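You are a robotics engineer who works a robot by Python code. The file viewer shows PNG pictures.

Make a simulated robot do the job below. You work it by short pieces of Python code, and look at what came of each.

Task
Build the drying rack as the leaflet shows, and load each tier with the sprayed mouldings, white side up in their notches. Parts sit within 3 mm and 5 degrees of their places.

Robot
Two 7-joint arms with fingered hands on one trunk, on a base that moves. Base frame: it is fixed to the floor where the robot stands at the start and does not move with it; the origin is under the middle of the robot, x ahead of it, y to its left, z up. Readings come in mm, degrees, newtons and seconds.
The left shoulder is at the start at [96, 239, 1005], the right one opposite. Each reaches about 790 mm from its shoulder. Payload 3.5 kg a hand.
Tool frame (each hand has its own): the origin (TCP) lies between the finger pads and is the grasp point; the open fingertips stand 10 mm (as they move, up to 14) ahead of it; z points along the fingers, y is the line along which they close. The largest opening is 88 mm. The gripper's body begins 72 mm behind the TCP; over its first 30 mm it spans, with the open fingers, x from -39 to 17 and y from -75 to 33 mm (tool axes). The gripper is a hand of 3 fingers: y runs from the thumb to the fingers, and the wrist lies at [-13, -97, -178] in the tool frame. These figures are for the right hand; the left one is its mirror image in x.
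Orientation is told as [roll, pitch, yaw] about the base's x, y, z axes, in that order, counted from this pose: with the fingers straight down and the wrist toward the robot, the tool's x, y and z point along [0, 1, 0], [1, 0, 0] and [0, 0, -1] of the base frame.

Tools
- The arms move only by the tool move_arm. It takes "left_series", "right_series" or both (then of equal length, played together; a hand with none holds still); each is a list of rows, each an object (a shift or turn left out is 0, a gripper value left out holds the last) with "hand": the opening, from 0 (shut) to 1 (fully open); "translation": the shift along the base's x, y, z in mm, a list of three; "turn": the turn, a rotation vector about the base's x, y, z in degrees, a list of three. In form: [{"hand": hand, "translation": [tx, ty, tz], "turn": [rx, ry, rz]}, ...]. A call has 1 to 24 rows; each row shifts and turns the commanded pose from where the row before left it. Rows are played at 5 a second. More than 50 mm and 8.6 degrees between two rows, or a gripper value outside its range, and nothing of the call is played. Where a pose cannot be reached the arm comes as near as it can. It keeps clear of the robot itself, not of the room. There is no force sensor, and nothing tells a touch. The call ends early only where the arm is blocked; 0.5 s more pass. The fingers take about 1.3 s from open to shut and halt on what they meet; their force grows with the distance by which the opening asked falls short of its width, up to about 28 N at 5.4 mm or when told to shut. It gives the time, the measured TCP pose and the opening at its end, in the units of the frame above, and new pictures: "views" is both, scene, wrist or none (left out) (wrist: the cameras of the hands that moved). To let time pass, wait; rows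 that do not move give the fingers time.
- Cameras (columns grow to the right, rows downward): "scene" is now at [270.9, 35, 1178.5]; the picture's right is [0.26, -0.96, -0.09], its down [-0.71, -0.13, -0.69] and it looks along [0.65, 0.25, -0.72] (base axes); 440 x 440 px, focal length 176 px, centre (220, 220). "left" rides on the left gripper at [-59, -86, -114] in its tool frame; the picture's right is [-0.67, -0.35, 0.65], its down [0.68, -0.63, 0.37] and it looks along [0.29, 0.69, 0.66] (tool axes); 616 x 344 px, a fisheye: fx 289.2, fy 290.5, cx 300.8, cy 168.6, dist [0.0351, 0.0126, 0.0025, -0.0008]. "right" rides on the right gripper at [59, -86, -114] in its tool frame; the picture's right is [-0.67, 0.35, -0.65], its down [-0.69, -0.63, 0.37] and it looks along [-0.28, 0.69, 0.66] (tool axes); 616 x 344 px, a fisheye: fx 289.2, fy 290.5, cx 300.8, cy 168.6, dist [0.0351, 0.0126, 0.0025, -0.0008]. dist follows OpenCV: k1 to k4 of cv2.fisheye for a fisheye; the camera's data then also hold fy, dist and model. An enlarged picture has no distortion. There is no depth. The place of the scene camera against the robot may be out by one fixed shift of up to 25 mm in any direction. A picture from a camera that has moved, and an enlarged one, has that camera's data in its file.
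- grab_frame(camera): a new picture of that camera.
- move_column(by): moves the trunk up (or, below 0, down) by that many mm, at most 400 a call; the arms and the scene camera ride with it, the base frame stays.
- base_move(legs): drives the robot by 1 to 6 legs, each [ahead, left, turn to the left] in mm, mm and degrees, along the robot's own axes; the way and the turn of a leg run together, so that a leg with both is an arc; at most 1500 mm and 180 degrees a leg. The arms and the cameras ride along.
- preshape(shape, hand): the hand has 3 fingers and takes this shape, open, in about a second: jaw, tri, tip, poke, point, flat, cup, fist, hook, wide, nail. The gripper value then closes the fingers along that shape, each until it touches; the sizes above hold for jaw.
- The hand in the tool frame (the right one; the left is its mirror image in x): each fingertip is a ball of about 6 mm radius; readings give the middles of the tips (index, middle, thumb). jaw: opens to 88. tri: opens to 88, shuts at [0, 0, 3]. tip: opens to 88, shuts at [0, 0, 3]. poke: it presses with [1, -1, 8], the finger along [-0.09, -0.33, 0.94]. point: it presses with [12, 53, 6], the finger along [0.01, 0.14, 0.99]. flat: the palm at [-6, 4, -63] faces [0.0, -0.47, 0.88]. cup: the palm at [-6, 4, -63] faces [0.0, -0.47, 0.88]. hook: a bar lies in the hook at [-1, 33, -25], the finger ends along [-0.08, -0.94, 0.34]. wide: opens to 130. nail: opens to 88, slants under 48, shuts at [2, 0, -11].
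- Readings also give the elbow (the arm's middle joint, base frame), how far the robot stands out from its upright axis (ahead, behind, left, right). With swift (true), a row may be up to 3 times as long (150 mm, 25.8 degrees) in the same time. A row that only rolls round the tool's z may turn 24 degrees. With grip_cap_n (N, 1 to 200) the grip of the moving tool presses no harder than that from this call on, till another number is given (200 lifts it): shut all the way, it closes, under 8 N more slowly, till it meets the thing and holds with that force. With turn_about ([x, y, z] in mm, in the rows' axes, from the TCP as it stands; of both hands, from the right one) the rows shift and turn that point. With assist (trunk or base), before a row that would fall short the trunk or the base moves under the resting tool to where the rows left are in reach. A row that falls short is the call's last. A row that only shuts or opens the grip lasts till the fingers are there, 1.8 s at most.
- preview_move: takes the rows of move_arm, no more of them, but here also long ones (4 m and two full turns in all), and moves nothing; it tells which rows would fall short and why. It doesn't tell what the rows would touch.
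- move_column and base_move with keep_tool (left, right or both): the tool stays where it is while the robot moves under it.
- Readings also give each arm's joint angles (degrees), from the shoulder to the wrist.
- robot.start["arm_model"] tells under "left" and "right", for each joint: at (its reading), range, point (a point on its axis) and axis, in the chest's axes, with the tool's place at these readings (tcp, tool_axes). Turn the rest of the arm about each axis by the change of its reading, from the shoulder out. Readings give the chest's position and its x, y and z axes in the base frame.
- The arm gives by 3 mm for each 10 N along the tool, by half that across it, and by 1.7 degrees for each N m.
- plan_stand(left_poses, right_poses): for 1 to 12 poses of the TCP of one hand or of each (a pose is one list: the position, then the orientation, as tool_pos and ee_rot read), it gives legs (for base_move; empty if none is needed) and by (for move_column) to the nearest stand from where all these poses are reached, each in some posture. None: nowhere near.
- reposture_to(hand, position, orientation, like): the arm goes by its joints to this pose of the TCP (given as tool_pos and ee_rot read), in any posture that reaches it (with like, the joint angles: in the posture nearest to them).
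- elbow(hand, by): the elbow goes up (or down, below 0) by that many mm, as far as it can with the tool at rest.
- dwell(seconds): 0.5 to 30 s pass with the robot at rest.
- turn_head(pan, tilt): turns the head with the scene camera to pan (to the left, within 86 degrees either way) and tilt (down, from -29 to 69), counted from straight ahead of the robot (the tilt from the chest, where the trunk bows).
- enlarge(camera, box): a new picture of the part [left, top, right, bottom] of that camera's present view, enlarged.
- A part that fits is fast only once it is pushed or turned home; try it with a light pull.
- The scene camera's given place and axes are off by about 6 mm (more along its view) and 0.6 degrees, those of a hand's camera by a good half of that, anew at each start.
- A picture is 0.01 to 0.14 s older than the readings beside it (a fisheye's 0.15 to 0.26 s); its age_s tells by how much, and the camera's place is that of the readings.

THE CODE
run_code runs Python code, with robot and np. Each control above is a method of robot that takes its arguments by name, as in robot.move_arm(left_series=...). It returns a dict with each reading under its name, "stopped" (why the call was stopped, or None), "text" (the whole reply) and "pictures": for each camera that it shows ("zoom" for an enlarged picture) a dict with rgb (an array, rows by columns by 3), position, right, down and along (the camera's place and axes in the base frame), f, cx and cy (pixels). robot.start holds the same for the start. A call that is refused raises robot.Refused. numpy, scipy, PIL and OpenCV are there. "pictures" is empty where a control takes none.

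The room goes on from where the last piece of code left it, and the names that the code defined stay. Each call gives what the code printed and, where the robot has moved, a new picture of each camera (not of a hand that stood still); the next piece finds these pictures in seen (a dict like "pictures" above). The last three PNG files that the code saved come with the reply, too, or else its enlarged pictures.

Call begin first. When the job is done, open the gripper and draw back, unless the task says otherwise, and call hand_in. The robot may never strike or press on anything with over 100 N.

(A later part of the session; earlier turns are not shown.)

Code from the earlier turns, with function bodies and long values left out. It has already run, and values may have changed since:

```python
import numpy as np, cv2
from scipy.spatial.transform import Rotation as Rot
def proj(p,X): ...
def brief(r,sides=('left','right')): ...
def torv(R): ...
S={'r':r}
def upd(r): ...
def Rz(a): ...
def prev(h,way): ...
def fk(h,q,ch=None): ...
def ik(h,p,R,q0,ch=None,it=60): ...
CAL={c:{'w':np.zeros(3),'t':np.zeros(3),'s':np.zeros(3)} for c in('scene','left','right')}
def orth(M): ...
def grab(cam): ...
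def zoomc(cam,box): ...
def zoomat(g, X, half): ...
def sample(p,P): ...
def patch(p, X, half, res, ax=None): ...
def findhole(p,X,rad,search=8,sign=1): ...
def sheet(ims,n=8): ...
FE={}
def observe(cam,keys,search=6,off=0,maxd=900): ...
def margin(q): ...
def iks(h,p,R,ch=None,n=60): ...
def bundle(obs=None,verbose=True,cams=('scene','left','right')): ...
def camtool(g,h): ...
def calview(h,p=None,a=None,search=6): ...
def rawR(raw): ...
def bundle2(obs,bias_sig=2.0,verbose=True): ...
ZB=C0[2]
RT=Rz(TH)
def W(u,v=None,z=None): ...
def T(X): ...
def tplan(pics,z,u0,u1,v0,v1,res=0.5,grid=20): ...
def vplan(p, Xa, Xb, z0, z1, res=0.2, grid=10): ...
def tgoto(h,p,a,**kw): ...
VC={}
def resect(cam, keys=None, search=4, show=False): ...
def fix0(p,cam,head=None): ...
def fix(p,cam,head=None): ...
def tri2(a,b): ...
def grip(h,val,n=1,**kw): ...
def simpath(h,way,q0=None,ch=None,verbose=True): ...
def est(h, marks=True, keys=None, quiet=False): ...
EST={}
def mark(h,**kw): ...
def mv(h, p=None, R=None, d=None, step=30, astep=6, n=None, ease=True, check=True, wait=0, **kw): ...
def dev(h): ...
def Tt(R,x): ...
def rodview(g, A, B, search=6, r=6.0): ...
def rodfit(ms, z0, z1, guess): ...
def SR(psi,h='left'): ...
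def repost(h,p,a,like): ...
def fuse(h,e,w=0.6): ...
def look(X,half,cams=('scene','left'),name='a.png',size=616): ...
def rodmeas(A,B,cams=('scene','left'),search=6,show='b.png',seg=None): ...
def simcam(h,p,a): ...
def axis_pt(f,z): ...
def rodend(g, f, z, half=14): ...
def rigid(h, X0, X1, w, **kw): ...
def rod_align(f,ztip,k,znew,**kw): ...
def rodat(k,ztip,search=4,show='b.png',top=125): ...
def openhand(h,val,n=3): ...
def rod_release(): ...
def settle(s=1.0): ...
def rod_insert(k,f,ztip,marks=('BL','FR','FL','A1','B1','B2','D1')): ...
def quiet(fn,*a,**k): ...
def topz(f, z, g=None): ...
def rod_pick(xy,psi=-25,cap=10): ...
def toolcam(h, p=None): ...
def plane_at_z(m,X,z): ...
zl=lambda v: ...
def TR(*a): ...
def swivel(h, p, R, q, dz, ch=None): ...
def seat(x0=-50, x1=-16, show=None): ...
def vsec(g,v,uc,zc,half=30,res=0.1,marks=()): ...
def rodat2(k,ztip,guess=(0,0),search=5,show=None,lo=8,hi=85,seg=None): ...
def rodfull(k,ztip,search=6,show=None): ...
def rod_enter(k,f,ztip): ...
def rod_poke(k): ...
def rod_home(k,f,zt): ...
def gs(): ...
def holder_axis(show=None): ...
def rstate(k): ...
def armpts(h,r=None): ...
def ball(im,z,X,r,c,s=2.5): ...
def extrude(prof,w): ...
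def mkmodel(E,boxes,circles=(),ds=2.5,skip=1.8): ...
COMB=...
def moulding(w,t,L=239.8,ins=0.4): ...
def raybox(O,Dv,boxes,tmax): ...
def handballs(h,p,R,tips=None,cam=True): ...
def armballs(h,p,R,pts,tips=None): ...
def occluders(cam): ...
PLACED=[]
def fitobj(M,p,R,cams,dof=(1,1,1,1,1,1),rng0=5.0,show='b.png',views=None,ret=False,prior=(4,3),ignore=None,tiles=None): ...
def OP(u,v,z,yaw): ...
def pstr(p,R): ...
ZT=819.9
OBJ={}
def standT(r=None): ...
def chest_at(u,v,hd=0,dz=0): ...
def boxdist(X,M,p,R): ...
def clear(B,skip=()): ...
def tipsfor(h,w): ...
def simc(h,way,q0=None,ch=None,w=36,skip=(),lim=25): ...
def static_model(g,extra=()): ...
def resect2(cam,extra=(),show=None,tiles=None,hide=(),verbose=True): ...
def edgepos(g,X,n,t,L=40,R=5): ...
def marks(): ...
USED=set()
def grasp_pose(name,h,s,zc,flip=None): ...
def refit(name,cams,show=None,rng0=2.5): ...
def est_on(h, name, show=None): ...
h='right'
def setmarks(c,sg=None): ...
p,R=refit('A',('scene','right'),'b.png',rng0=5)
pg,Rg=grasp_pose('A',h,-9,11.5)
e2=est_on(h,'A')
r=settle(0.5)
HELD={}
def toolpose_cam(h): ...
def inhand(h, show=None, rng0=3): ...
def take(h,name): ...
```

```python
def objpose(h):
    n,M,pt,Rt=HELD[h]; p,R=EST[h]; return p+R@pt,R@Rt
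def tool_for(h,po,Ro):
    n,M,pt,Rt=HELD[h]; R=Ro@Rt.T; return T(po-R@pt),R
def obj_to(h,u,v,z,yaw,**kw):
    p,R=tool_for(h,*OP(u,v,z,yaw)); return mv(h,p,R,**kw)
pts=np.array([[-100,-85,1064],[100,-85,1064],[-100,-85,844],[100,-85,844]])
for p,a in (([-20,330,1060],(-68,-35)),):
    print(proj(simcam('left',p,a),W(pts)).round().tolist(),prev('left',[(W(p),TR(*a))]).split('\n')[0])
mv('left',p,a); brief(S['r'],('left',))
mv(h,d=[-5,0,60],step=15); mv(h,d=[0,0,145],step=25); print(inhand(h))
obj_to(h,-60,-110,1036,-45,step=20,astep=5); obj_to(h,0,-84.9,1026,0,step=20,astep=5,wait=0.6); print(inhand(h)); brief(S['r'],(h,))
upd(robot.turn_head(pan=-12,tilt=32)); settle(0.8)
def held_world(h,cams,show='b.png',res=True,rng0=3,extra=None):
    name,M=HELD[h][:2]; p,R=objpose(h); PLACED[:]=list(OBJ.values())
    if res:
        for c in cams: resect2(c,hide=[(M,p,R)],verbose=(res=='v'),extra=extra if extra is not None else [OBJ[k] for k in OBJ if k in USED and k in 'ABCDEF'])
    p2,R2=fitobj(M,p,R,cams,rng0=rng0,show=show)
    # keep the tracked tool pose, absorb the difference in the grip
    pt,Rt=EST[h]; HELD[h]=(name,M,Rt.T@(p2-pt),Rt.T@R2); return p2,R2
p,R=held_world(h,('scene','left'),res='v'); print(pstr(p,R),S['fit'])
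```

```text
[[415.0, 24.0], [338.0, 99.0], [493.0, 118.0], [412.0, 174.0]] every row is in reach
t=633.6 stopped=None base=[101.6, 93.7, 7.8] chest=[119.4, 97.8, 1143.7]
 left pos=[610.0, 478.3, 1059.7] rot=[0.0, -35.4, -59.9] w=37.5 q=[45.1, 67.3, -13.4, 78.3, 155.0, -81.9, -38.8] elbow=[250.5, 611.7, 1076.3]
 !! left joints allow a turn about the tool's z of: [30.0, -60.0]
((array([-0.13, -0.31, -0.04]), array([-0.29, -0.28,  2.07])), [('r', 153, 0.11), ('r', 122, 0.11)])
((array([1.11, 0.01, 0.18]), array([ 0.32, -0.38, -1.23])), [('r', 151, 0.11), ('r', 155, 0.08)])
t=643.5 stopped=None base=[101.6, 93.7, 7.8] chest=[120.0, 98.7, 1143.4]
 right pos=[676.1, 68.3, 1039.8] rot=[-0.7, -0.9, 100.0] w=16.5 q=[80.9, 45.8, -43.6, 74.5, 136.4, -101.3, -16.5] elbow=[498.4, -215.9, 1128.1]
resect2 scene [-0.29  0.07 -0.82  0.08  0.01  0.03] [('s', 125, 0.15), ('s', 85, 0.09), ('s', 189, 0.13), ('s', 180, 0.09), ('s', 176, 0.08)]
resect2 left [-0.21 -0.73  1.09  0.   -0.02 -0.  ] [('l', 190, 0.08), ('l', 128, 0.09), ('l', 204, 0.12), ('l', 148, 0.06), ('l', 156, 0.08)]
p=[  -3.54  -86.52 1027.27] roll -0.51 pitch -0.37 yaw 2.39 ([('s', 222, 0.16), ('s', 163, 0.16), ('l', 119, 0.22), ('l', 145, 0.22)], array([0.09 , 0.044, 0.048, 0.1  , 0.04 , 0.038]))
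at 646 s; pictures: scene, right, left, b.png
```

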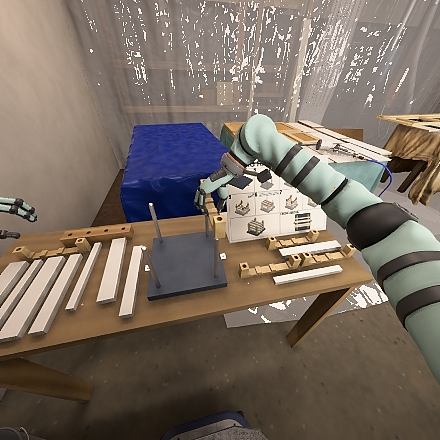

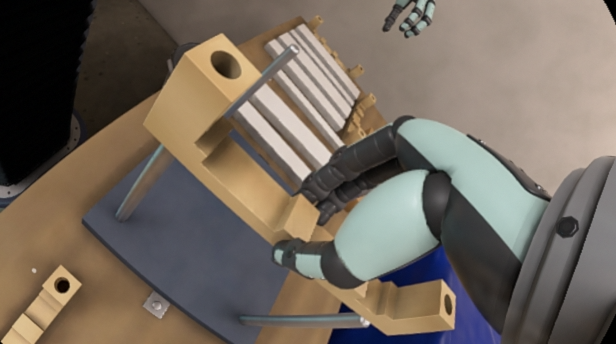

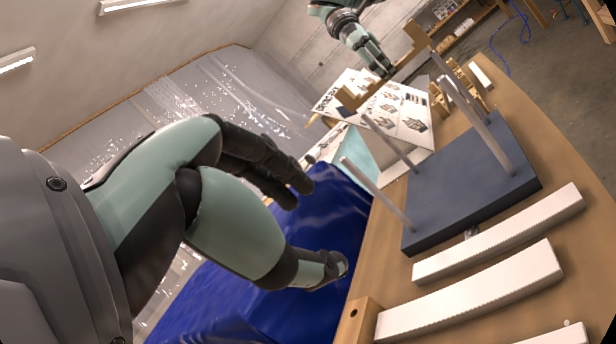

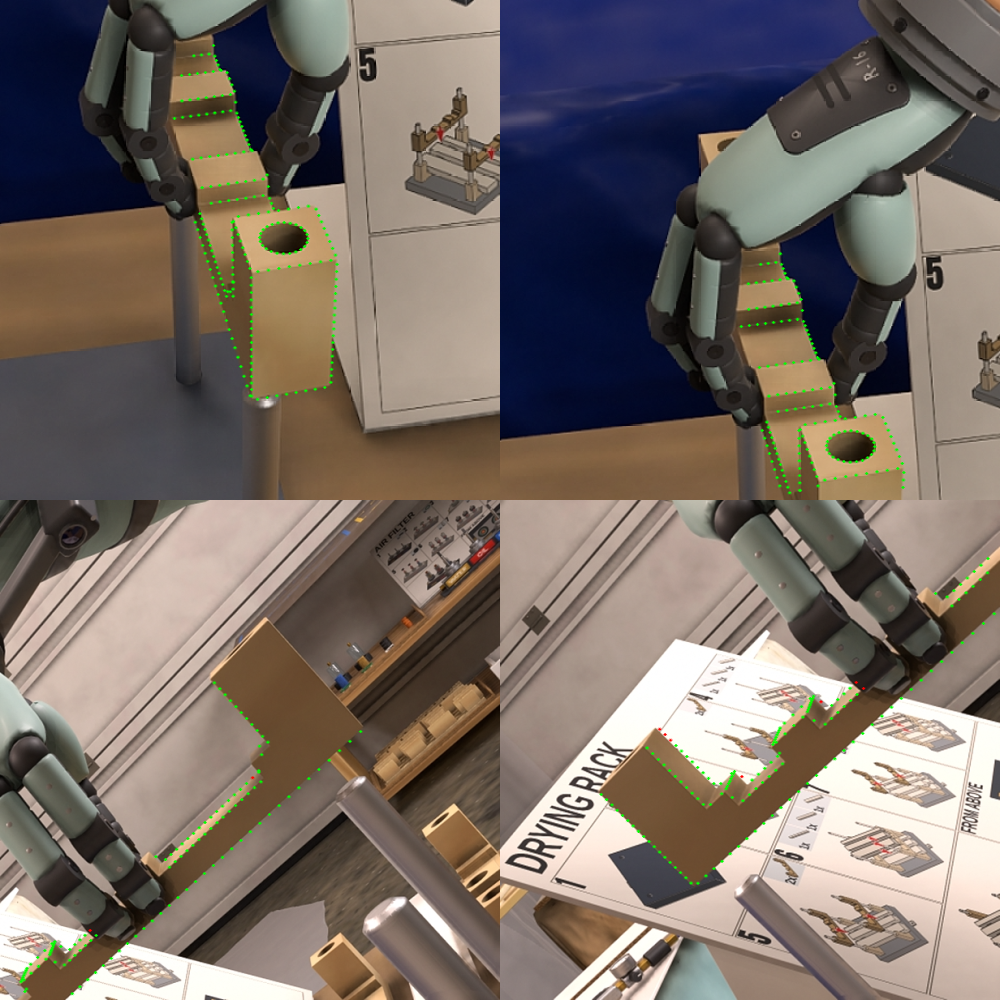

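```python
def holes_off(p,R,v0):
    return np.array([T(p+R@[s*87.9,0,0])-[s*87.9,v0,0] for s in(-1,1)])
def comb_state(h,v0,cams,res=True,show=None):
    p,R=held_world(h,cams,show=show,res=res); o=holes_off(p,R,v0); e=Rot.from_matrix(RT.T@R).as_euler('xyz',degrees=True)
    print('t=%.0f front %s back %s rpy %s'%(S['r']['time_s'],o[0].round(2),o[1].round(2),e.round(2)),[i[2] for i in S['fit'][0]]); return o,e
def comb_hover(h,v0,cams,tol=0.7,n=6,zh=1016):
    for it in range(n):
        obj_to(h,0,v0,zh,0,step=6,astep=1.5,ease=False,wait=0.6)
        o,e=comb_state(h,v0,cams)
        if np.linalg.norm(o[:,:2],axis=1).max()<tol and abs(e[0])<0.6 and o[:,2].min()>1014.3 and o[:,2].max()<zh+1.5: return True
    return False
CAMS=('scene','left')
obj_to(h,0,-84.9,1020,0,step=6,astep=1.5,ease=False,wait=0.6); comb_state(h,-84.9,CAMS)
ok=comb_hover(h,-84.9,CAMS); print(ok)
if ok:
    mv(h,d=[0,0,-6],n=3,ease=False,wait=0.5); o,e=comb_state(h,-84.9,CAMS,show='b.png')
```

```text
t=647 front [   0.22    0.16 1023.54] back [   0.07    0.7  1016.34] rpy [-0.85  2.35  0.18] [0.12, 0.14, 0.26, 0.23]
t=648 front [   0.53   -0.43 1015.56] back [   0.52   -0.67 1014.72] rpy [ 0.3   0.27 -0.08] [0.11, 0.11, 0.25, 0.22]
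t=650 front [  -0.01    0.34 1015.54] back [  -0.01    0.19 1016.24] rpy [ 0.07 -0.23 -0.05] [0.11, 0.16, 0.26, 0.24]
True
t=651 front [  -0.76    0.66 1011.9 ] back [  -0.79    0.64 1008.47] rpy [ 0.06  1.12 -0.01] [0.12, 0.13, 0.33, 0.24]
at 651 s; pictures: scene, right, b.png
```

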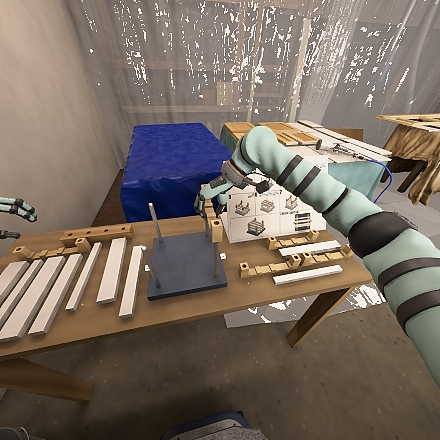

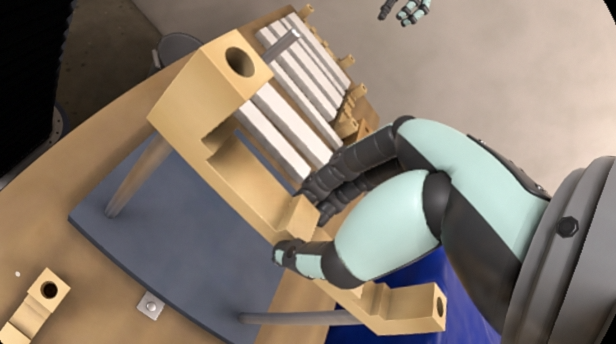

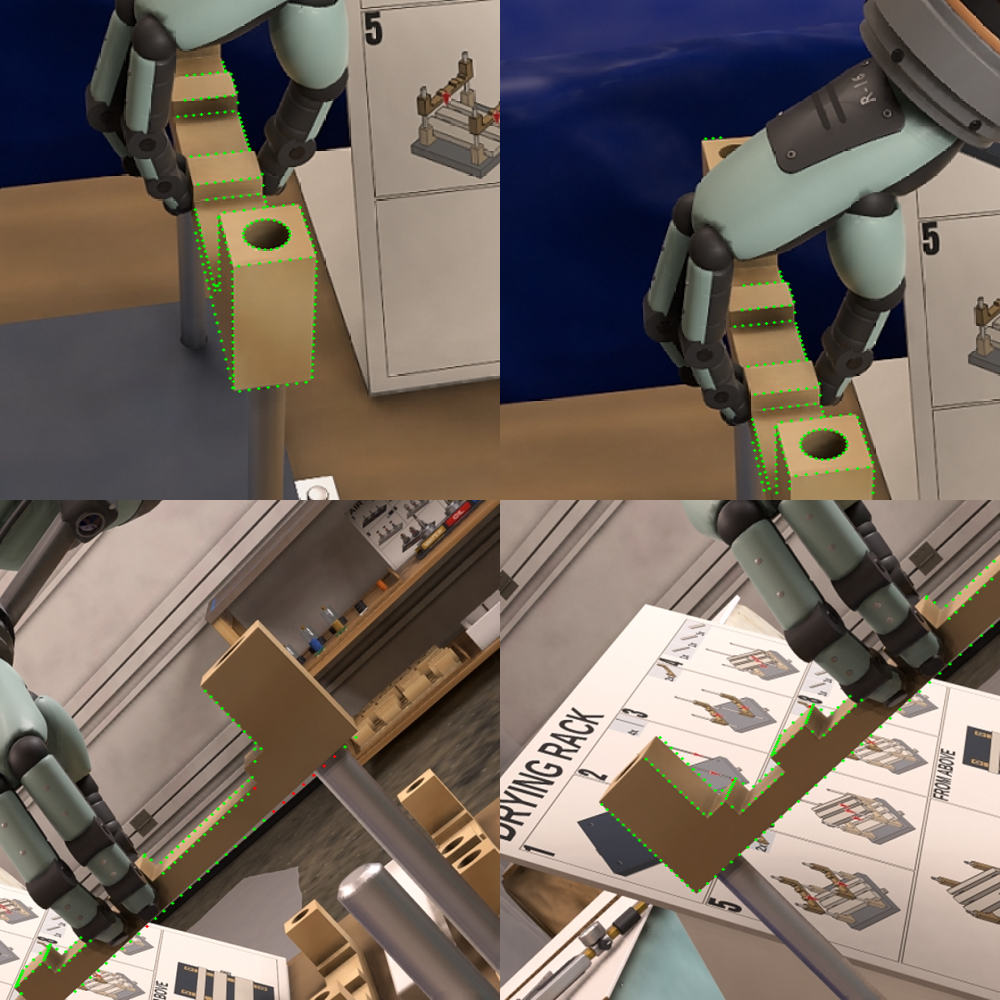

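```python
mv(h,d=[0.9,-0.7,0],n=1,ease=False); mv(h,d=[0,0,-5],n=3,ease=False,wait=0.5); o,e=comb_state(h,-84.9,CAMS); print(dev(h))
def comb_down(h,v0,cams,zend,steps,last_o):
    o=last_o
    for dz in steps:
        zm=o[:,2].mean(); dz=min(dz,zm-zend)
        if dz<=0.3: break
        c=-o[:,:2].mean(0)*0.7
        mv(h,d=[c[0],c[1],-dz],step=max(2,min(8,dz/4)),ease=False,wait=0.5)
        o,e=comb_state(h,v0,cams); lag=o[:,2].mean()-(zm-dz)
        if lag>2.0 or abs(e[1])>1.6 or abs(e[0])>2: print('LAG',lag,dev(h)); return False,o
    return True,o
if o[:,2].max()<1009: ok,o=comb_down(h,-84.9,CAMS,850,(8,15),o); print(ok)
```

```text
t=653 front [  -0.45   -0.77 1004.83] back [  -0.46   -0.73 1006.17] rpy [ 0.23 -0.44  0.01] [0.14, 0.14, 0.21, 0.23]
(array([-2.4, -2. ,  1.3]), array([0.56, 0.11, 0.09]))
t=654 front [ -0.44  -0.46 995.93] back [ -0.46   0.71 998.31] rpy [ 0.13 -0.77  0.38] [0.14, 0.17, 0.15, 0.22]
t=656 front [  0.31  -0.53 981.67] back [  0.31   0.72 981.79] rpy [ 0.26 -0.04  0.41] [0.13, 0.15, 0.2, 0.22]
True
at 656 s; pictures: scene, right, 2843_zoom.png, 2845_zoom.png, 2846_zoom.png
```

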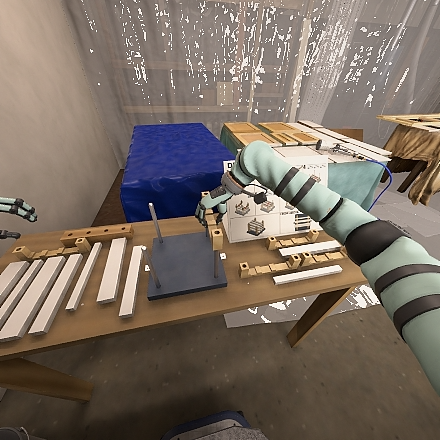

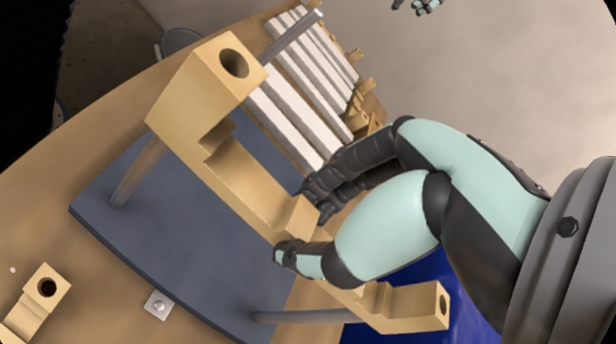

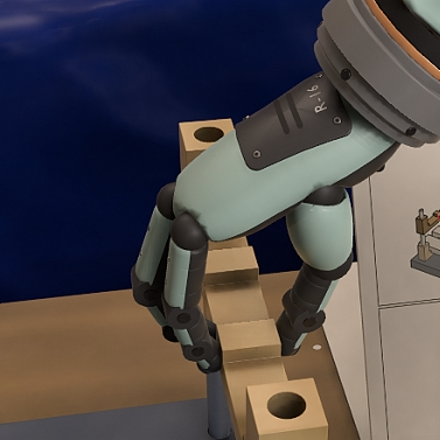

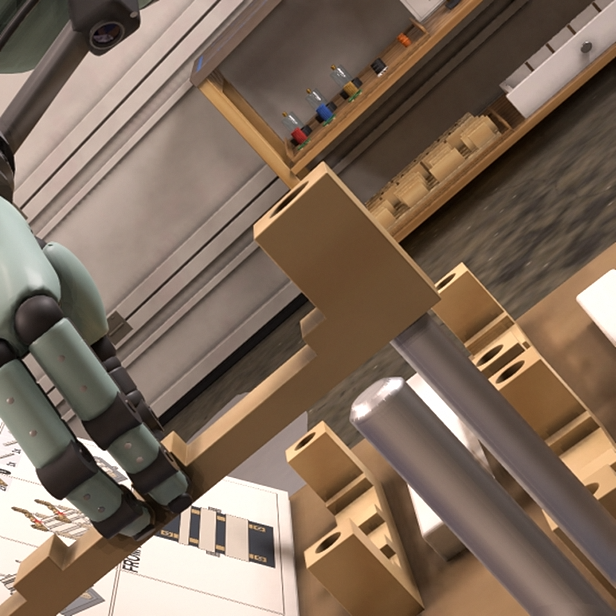

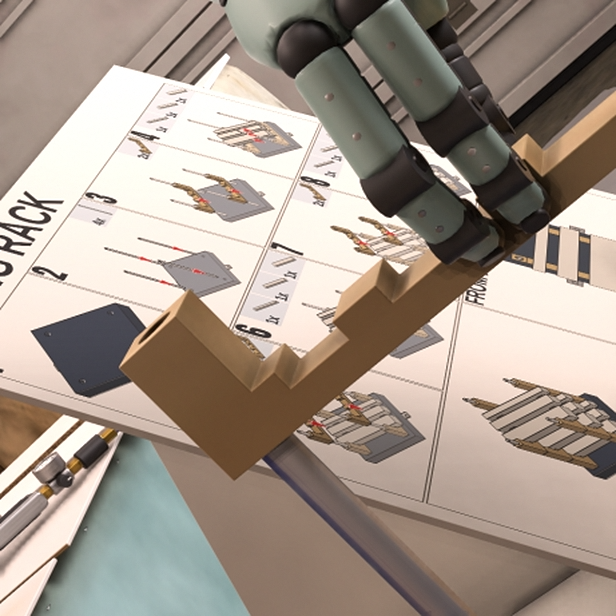

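```python
ok,o=comb_down(h,-84.9,CAMS,847,(25,30,30,30,30),o); print(ok,dev(h))
def comb_seat(h,v0,cams,zs,o):
    mv(h,d=[0,0,zs-3-o[:,2].mean()],step=1.5,ease=False,wait=0.5); o,e=comb_state(h,v0,cams,show='b.png'); print('pressed',dev(h),S['r'][h+'_fingertips'])
    mv(h,d=[0,0,7],step=1.5,ease=False,wait=0.5); o,e=comb_state(h,v0,cams); print('pulled',dev(h),S['r'][h+'_fingertips'])
    return o
if ok: o=comb_seat(h,-84.9,CAMS,ZB,o)
```

```text
t=658 front [  0.71   0.44 956.95] back [  0.71  -0.11 957.18] rpy [ 0.43 -0.07 -0.18] [0.2, 0.22, 0.14, 0.18]
t=660 front [  0.62   0.13 926.22] back [  0.61  -0.3  926.97] rpy [ 0.36 -0.24 -0.14] [0.19, 0.17, 0.14, 0.17]
t=662 front [  0.53   0.45 895.58] back [  0.51  -0.32 898.34] rpy [ 0.36 -0.9  -0.25] [0.14, 0.21, 0.18, 0.19]
t=664 front [  0.75  -0.63 866.28] back [  0.75  -0.75 867.11] rpy [ 0.05 -0.27 -0.04] [0.1, 0.12, 0.17, 0.14]
t=666 front [ -0.01   0.33 846.8 ] back [ -0.02   0.43 848.55] rpy [ 0.14 -0.57  0.03] [0.11, 0.15, 0.11, 0.16]
True (array([-2. , -0.8,  0.7]), array([ 0.46,  0.21, -0.01]))
t=667 front [ -0.23   0.34 843.83] back [ -0.23   0.49 843.98] rpy [-0.07 -0.05  0.05] [0.1, 0.12, 0.11, 0.14]
pressed (array([-2.9, -1.3,  3.7]), array([ 0.66,  0.01, -0.02])) [[5.3, 14.2, 4.0], [-10.6, 15.1, 3.2], [-1.1, -17.0, 2.8]]
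t=669 front [ -0.45  -0.19 848.18] back [ -0.45   0.69 848.26] rpy [ 0.58 -0.03  0.29] [0.1, 0.11, 0.13, 0.14]
pulled (array([-4. , -1.7,  1.3]), array([0.66, 0.21, 0.09])) [[5.3, 14.2, 4.0], [-10.6, 15.1, 3.2], [-1.1, -17.0, 2.8]]
at 669 s; pictures: scene, right, b.png
```

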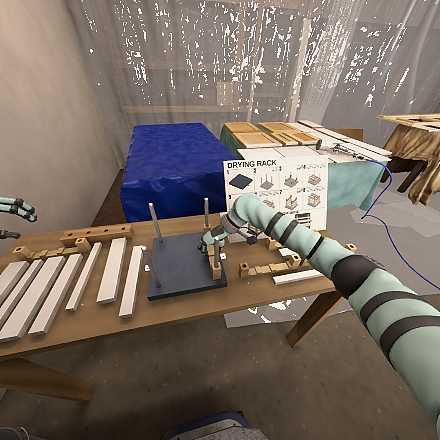

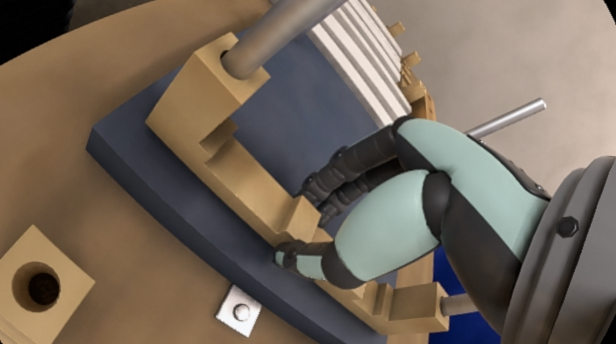

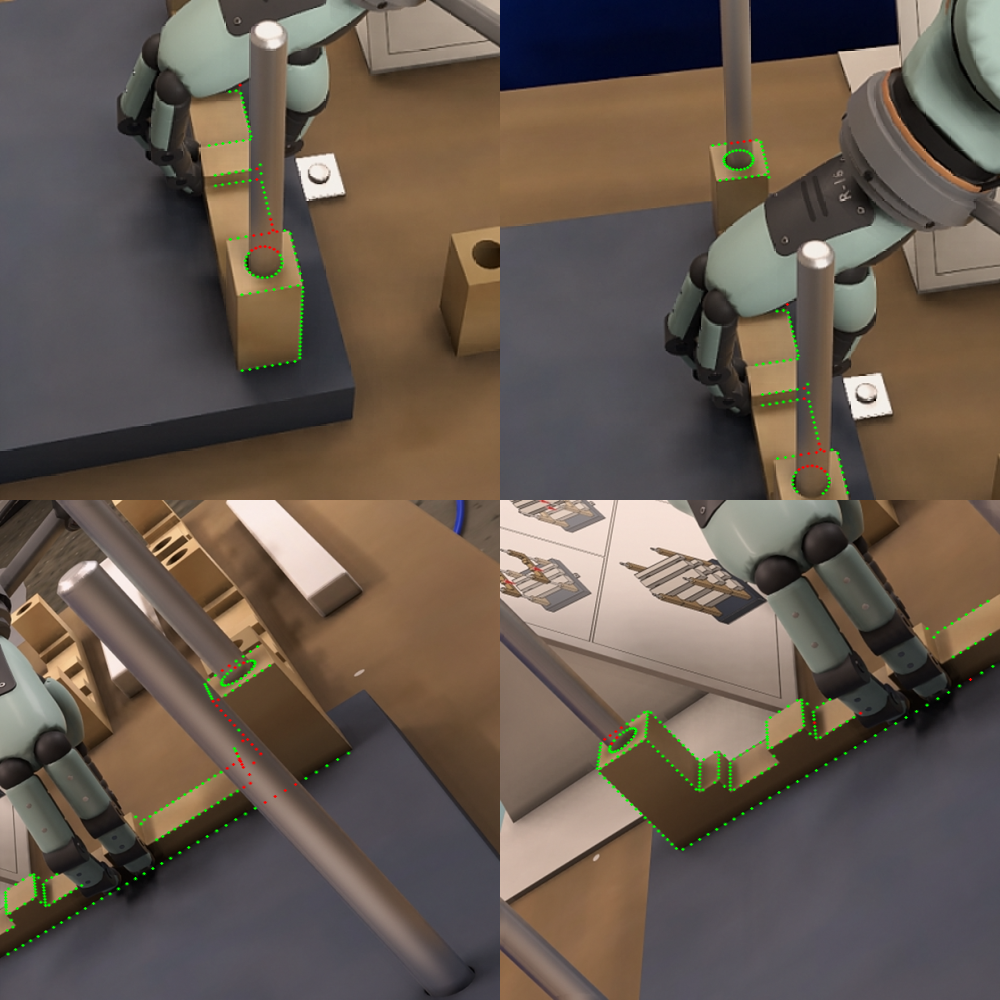

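```python
mv(h,d=[0.4,-0.2,-11],step=1.5,ease=False,wait=0.6); o,e=comb_state(h,-84.9,CAMS); print('pressed',dev(h),S['r'][h+'_fingertips'],S['r']['right_gripper_width'])
mv(h,d=[0,0,10],step=1.5,ease=False,wait=0.5); o,e=comb_state(h,-84.9,CAMS); print('pulled',dev(h),S['r'][h+'_fingertips'])
```

```text
t=672 front [  0.06  -0.41 836.78] back [  0.06  -0.82 836.78] rpy [ 0.65 -0.   -0.13] [0.21, 0.22, 0.17, 0.2]
pressed (array([-2.1,  0.2,  7.4]), array([0.56, 0.01, 0.08])) [[5.3, 14.2, 4.0], [-9.8, 14.6, 2.6], [-0.9, -16.0, 2.2]] 15.8
t=674 front [  0.55  -0.37 846.87] back [  0.55   0.62 846.45] rpy [0.03 0.14 0.32] [0.12, 0.14, 0.15, 0.17]
pulled (array([-1.6, -0.9,  0.3]), array([ 0.56,  0.11, -0.01])) [[5.3, 14.2, 4.0], [-9.4, 15.5, 3.9], [-0.9, -16.0, 2.2]]
at 674 s; pictures: scene, 3052_zoom.png, 3054_zoom.png, 3055_zoom.png
```

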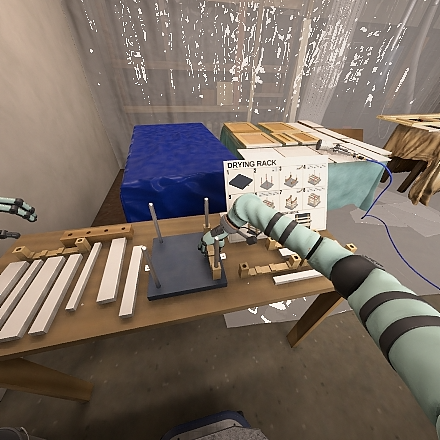

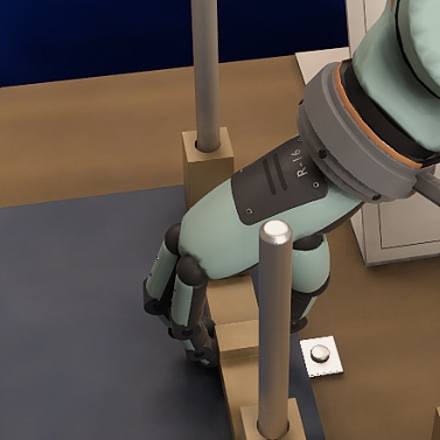

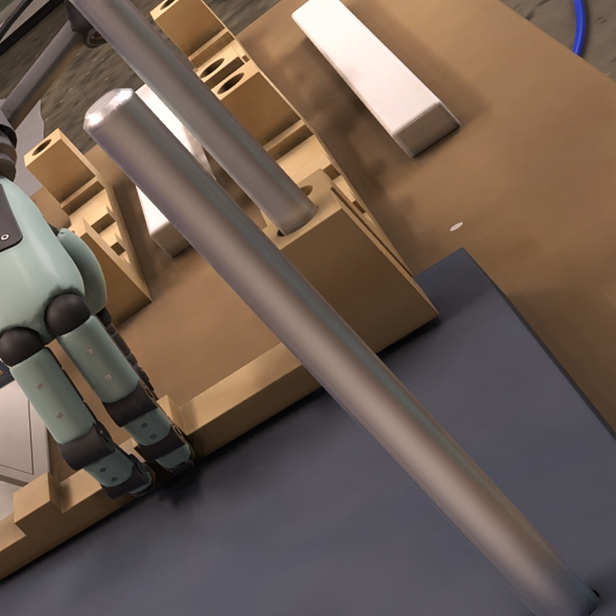

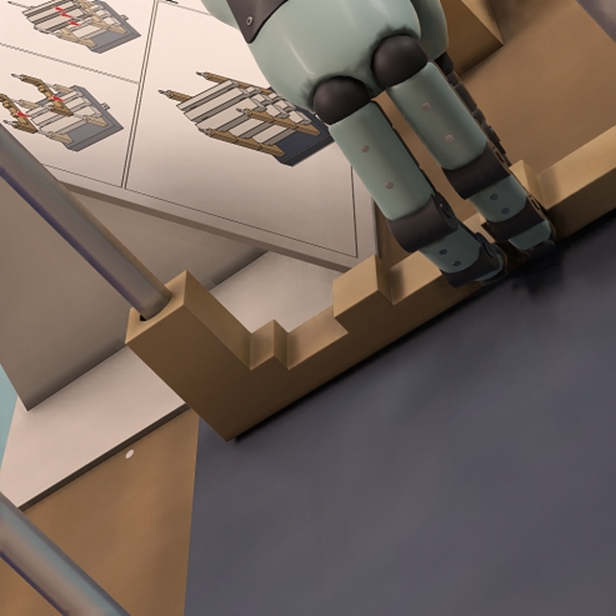

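```python
mv(h,d=[-0.5,-0.1,-3.8],n=3,ease=False,wait=0.5)
def put(h,p,R):
    name,M=HELD.pop(h)[:2]; OBJ[name]=(M,p,R); return name
openhand(h,0.37,2); put(h,*OP(0,-84.9,ZB,0))
EST[h]=est(h,marks=False)
mv(h,d=[0,0,25],step=8); mv(h,d=[0,0,175],step=30); mv(h,[-110,-290,1100],(55,-10),wait=0.5)
def check_placed(name,cams,show='b.png'):
    M,p,R=OBJ[name]; PLACED[:]=list(OBJ.values())
    for c in cams: resect2(c,verbose=False)
    PLACED[:]=[o for k,o in OBJ.items() if k!=name]
    p2,R2=fitobj(M,p,R,cams,rng0=2.5,show=show); print(name,pstr(p2,R2),S['fit'][0]); return p2,R2
p,R=check_placed('A',('scene','left','right')); OBJ['A']=(COMB,p,R)
```

```text
est right cam [-10.5  -83.92 853.28] read [-10.91 -82.94 853.89] drot [-0.04 -0.01 -0.01]
A p=[  0.03 -84.3  844.01] roll 0.07 pitch -0.08 yaw -0.06 [('s', 167, 0.1), ('s', 179, 0.17), ('l', 212, 0.13), ('l', 272, 0.17), ('r', 228, 0.1), ('r', 242, 0.17)]
at 684 s; pictures: scene, right, b.png
```

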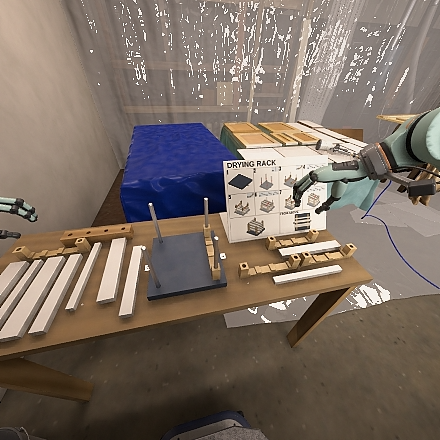

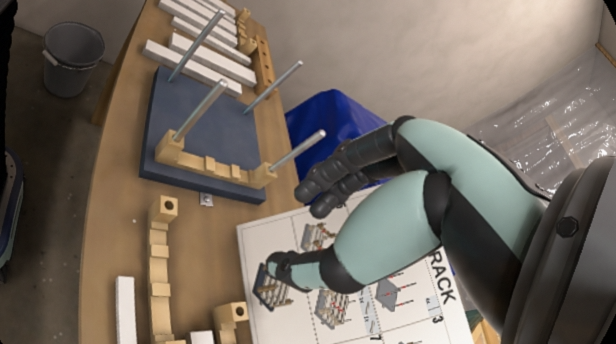

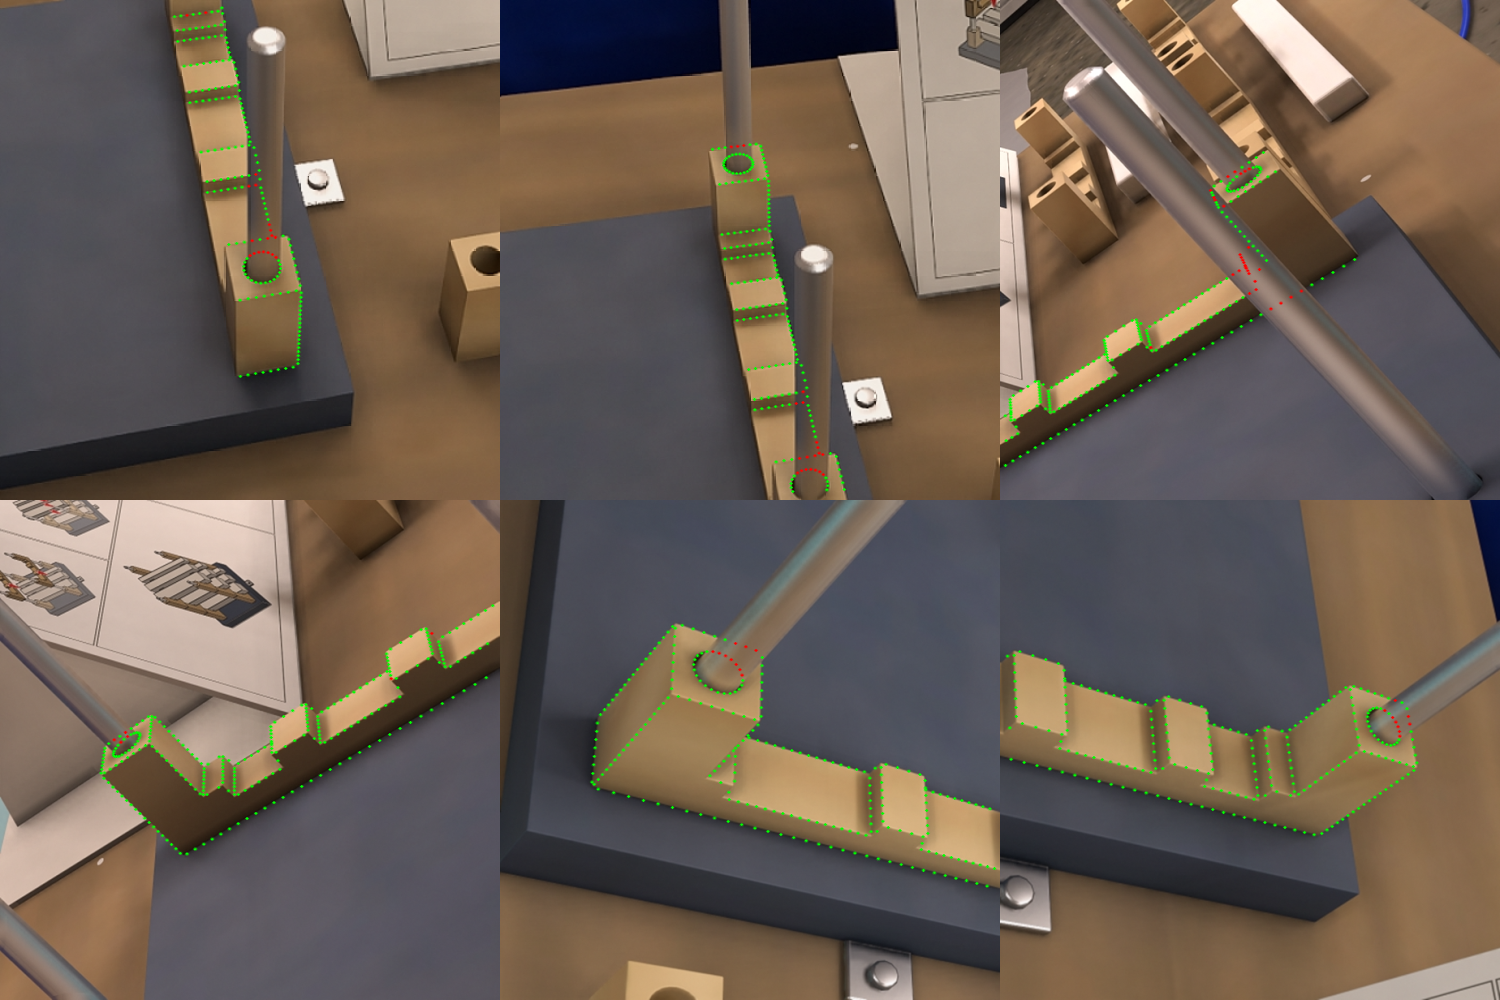

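```python
pg,Rg=grasp_pose('B','left',-9,11.5); print(pg)
for st in ((-560,-130),(-540,-100)):
    ch=chest_at(*st); print(st)
    simc('left',[(pg+[-30,30,230],(Rg,)),(pg+[0,0,60],(Rg,)),(pg,(Rg,)),(pg+[0,0,215],(Rg,)),([-50,-60,1050],(-45,)),([-9,85,1040],(-90,)),([-9,85,855],(-90,))],q0=[100,30,-70,110,90,-100,120],ch=ch,skip=('B','table'),w=29)
```

```text
[ -84.956 -270.613  831.4  ]
(-560, -130)
[-115. -241. 1061.]  [ 114.   22.  -75.   96.  107. -113.  136.] err 0.0 m 36 elb [-197.   59. 1245.] {}
[ -85. -271.  891.]  [  96.    9.  -84.   83.   80. -100.  130.] err 0.0 m 31 elb [-194.   23. 1126.] {}
[ -85. -271.  831.]  [ 91.   5. -88.  78.  72. -94. 129.] err 0.0 m 28 elb [-202.   17. 1090.] {'M8': (2.3, 24)}
[ -85. -271. 1046.]  [ 111.   15.  -73.   84.  101. -111.  128.] err 0.0 m 37 elb [-197.   29. 1220.] {'M8': (12.3, 22)}
[ -50.  -60. 1050.] (-45,) [ 81.  53. -49. 108. 102. -87.  51.] err 0.0 m 36 elb [-229.  265. 1142.] {}
[  -9.   85. 1040.] (-90,) [  74.   56.  -38.   75.  144. -110.  -19.] err 0.0 m 20 elb [-246.  288. 1123.] {}
[ -9.  85. 855.] (-90,) [ 56.  46. -35.  71. 124. -96. -39.] err 0.0 m 39 elb [-268.  274. 1022.] {'plate': (1.1, 22)}
(-540, -100)
[-115. -241. 1061.]  [ 117.   16.  -75.   93.  109. -114.  139.] err 0.0 m 33 elb [-185.   58. 1251.] {}
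[ -85. -271.  891.]  [  99.    3.  -85.   79.   82. -100.  133.] err 0.0 m 25 elb [-184.   22. 1132.] {}
[ -85. -271.  831.]  [ 93.  -1. -90.  74.  75. -94. 132.] err 0.0 m 22 elb [-192.   16. 1095.] {'M8': (2.3, 24)}
[ -85. -271. 1046.]  [ 114.    9.  -74.   81.  102. -112.  131.] err 0.0 m 32 elb [-187.   29. 1224.] {'M8': (12.3, 22)}
[ -50.  -60. 1050.] (-45,) [ 83.  50. -51. 111. 100. -89.  58.] err 0.0 m 33 elb [-199.  278. 1145.] {}
[  -9.   85. 1040.] (-90,) [  73.   56.  -37.   83.  141. -106.  -15.] err 0.0 m 22 elb [-228.  319. 1118.] {}
[ -9.  85. 855.] (-90,) [ 54.  46. -36.  79. 121. -93. -33.] err 0.0 m 43 elb [-255.  306. 1013.] {'plate': (1.1, 22)}
at 684 s; pictures: none, as the robot has not moved
```

```python
def drive(u,v,hd=0):
    s=standT(); d=Rz(-s[2])[:2,:2]@(np.array([u,v])-s[:2])
    r=upd(robot.base_move(legs=[[float(d[0]),float(d[1]),float(hd-s[2])]])); 
    if r['stopped']: brief(r)
    settle(0.7); print('stand',standT().round(1)); VC.clear()
    for hh in('left','right'): EST[hh]=est(hh,marks=False,quiet=True)
mv('right',[-190,-370,1120],(30,0)); mv('left',[-130,230,1130],(-25,0))
drive(-555,-125)
upd(robot.turn_head(pan=-15,tilt=45)); settle(0.6); resect('scene',marks())
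p,R=refit('B',('scene',)); print(pstr(p,R),pstr(*OBJ['B'][1:]))
h='left'; pg,Rg=grasp_pose('B',h,-9,11.5)
upd(robot.move_arm(left_series=[{'hand':0.33}],grip_cap_n=200))
mv(h,pg+[-40,60,260],Rg); mv(h,pg+[-10,0,180],Rg); mv(h,pg+[0,0,55],Rg,wait=0.8); brief(S['r'])
e2=est_on(h,'B','b.png')
```

```text
stand [-553.6 -127.5    0.3]
resect scene [ 0.04  0.13 -0.1  -0.01  0.01  0.  ] {'B1': 0.04, 'B2': 0.06, 'C1': 0.05, 'C2': 0.03, 'D1': 0.16, 'D2': 0.06, 'F2': 0.01}
p=[ -85.02 -261.67  819.9 ] roll 0.00 pitch 0.00 yaw 89.96 p=[ -84.96 -261.61  819.9 ] roll 0.00 pitch 0.00 yaw 90.01
t=700.7 stopped=None base=[145.3, -49.3, 8.3] chest=[161.4, -47.6, 1143.4]
 left pos=[631.5, -123.7, 886.6] rot=[0.2, 0.0, 8.0] w=27.6 q=[98.6, 8.2, -87.2, 83.2, 81.3, -97.8, 132.1] elbow=[482.5, 149.9, 1139.1]
 right pos=[579.9, -381.3, 1119.5] rot=[0.1, -0.1, 38.2] w=30.4 q=[45.0, 136.4, -38.2, 117.7, 161.4, -53.0, -17.6] elbow=[227.5, -504.1, 1335.5]
est_on B sight [ -82.91 -268.71  887.66] cam [ -83.04 -270.11  886.78] read [ -82.61 -269.14  887.34] [('l', 184, 0.05), ('l', 157, 0.09)]
at 701 s; pictures: scene, right, left, b.png
```

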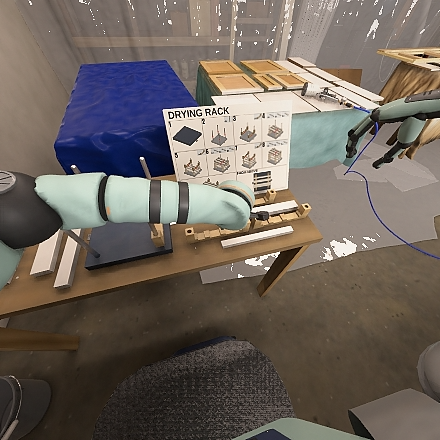

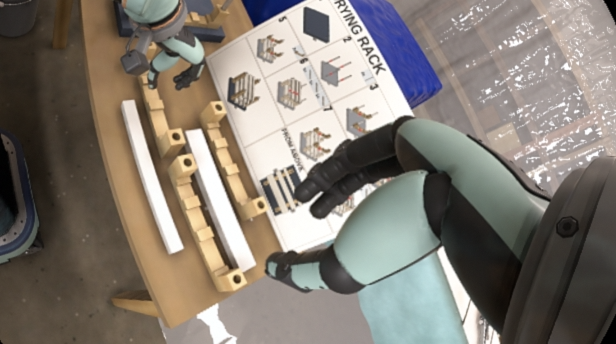

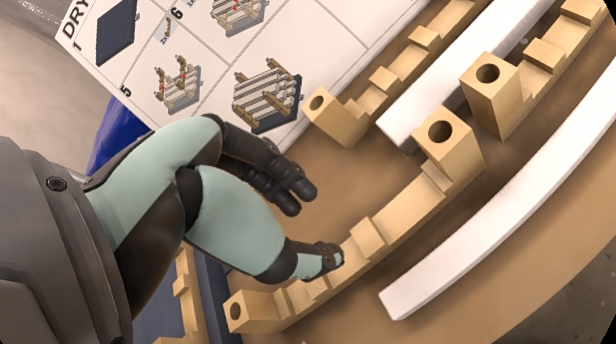

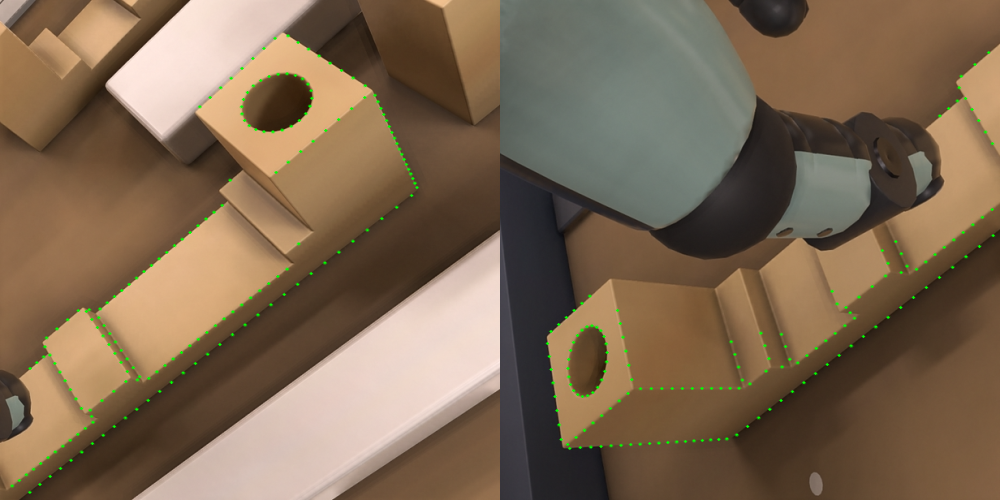

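```python
fuse(h,e2,0.9)
mv(h,pg+[0,0,20],Rg,step=12,wait=0.7); e2=est_on(h,'B'); fuse(h,e2,0.9)
mv(h,pg,Rg,step=6,wait=0.7); e2=est_on(h,'B'); print(RT.T@(e2[0]-EST[h][0])); fuse(h,e2,0.9)
if np.linalg.norm(W(pg)-EST[h][0])>0.7: mv(h,pg,Rg,n=2,ease=False,wait=0.5)
r=upd(robot.move_arm(left_series=[{'hand':0.0}],grip_cap_n=6)); r=settle(0.8); print(r['left_gripper_width'],r['left_fingertips'])
take(h,'B'); print(inhand(h))
mv(h,d=[0,0,8],step=4,wait=0.5); print(inhand(h))
def watch(h,n=6):
    for i in range(n):
        mv(h,d=[0,0,4 if i%2==0 else -4],n=2,ease=False,wait=0.6); d=inhand(h)[0]; print('  ',S['r']['time_s'],S['r'][h+'_gripper_width'],d[0],d[1])
watch(h)
r=upd(robot.move_arm(left_series=[{'hand':0.0}],grip_cap_n=200)); r=settle(0.8); print('full',r['left_gripper_width'],r['left_fingertips'],inhand(h))
watch(h,8)
```

```text
est_on B sight [ -86.29 -270.99  851.65] cam [ -86.89 -272.01  851.51] read [ -85.93 -271.2   851.84] [('l', 167, 0.12), ('l', 130, 0.12)]
est_on B sight [ -84.49 -269.9   831.21] cam [ -83.82 -271.96  829.79] read [ -83.7  -270.41  829.84] [('l', 158, 0.09), ('l', 106, 0.12)]
[ 0.761  0.2   -0.746]
20.8 [[-4.7, 15.8, 2.7], [9.0, 17.0, 2.8], [0.3, -16.1, 3.1]]
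((array([-0.07,  0.63, -0.24]), array([ 0.29,  0.4 , -1.03])), [('l', 154, 0.09), ('l', 104, 0.19)])
((array([-0.17,  0.05,  0.18]), array([ 0.03, -1.13,  0.06])), [('l', 153, 0.09), ('l', 77, 0.12)])
   710.3 20.8 [0.12 0.07 0.01] [ 0.02 -0.07  0.49]
   711.6 20.8 [ 0.   -0.05  0.01] [ 0.08 -0.01  0.02]
   713.0 20.8 [0.   0.01 0.01] [-0.01 -0.01 -0.  ]
   714.4 20.8 [-0.   -0.01  0.  ] [ 0.02 -0.03  0.01]
   715.6 20.8 [-0.01  0.04  0.02] [-0.02 -0.03  0.  ]
   716.9 20.8 [ 0.    0.01 -0.01] [-0.03 -0.    0.  ]
full 16.3 [[0.3, 14.2, 1.9], [8.7, 14.3, 2.5], [0.1, -15.4, 3.0]] ((array([ 2.13,  1.99, -0.41]), array([-1.58,  1.28, -0.81])), [('l', 76, 0.25), ('l', 58, 0.14)])
   719.9 15.4 [-0.82 -2.87 -2.23] [-1.3  -1.36  0.97]
   721.4 15.7 [-0.68  0.21  2.65] [ 2.98 -0.04 -1.86]
   722.6 15.7 [0.01 0.   0.02] [ 0.   -0.06  0.07]
   723.9 15.7 [-0.01  0.05  0.01] [-0.02  0.02 -0.01]
   725.3 15.7 [0.   0.01 0.01] [-0.01  0.01 -0.01]
   726.7 15.7 [ 0.01 -0.01 -0.02] [-0.02 -0.01  0.03]
   728.0 15.5 [0.31 0.3  0.04] [ 0.1  -0.07  1.9 ]
   729.4 15.8 [-0.04  0.03 -0.03] [-0.03  0.03 -0.  ]
at 729 s; pictures: scene, left, 3260_zoom.png, 3266_zoom.png, 3267_zoom.png
```

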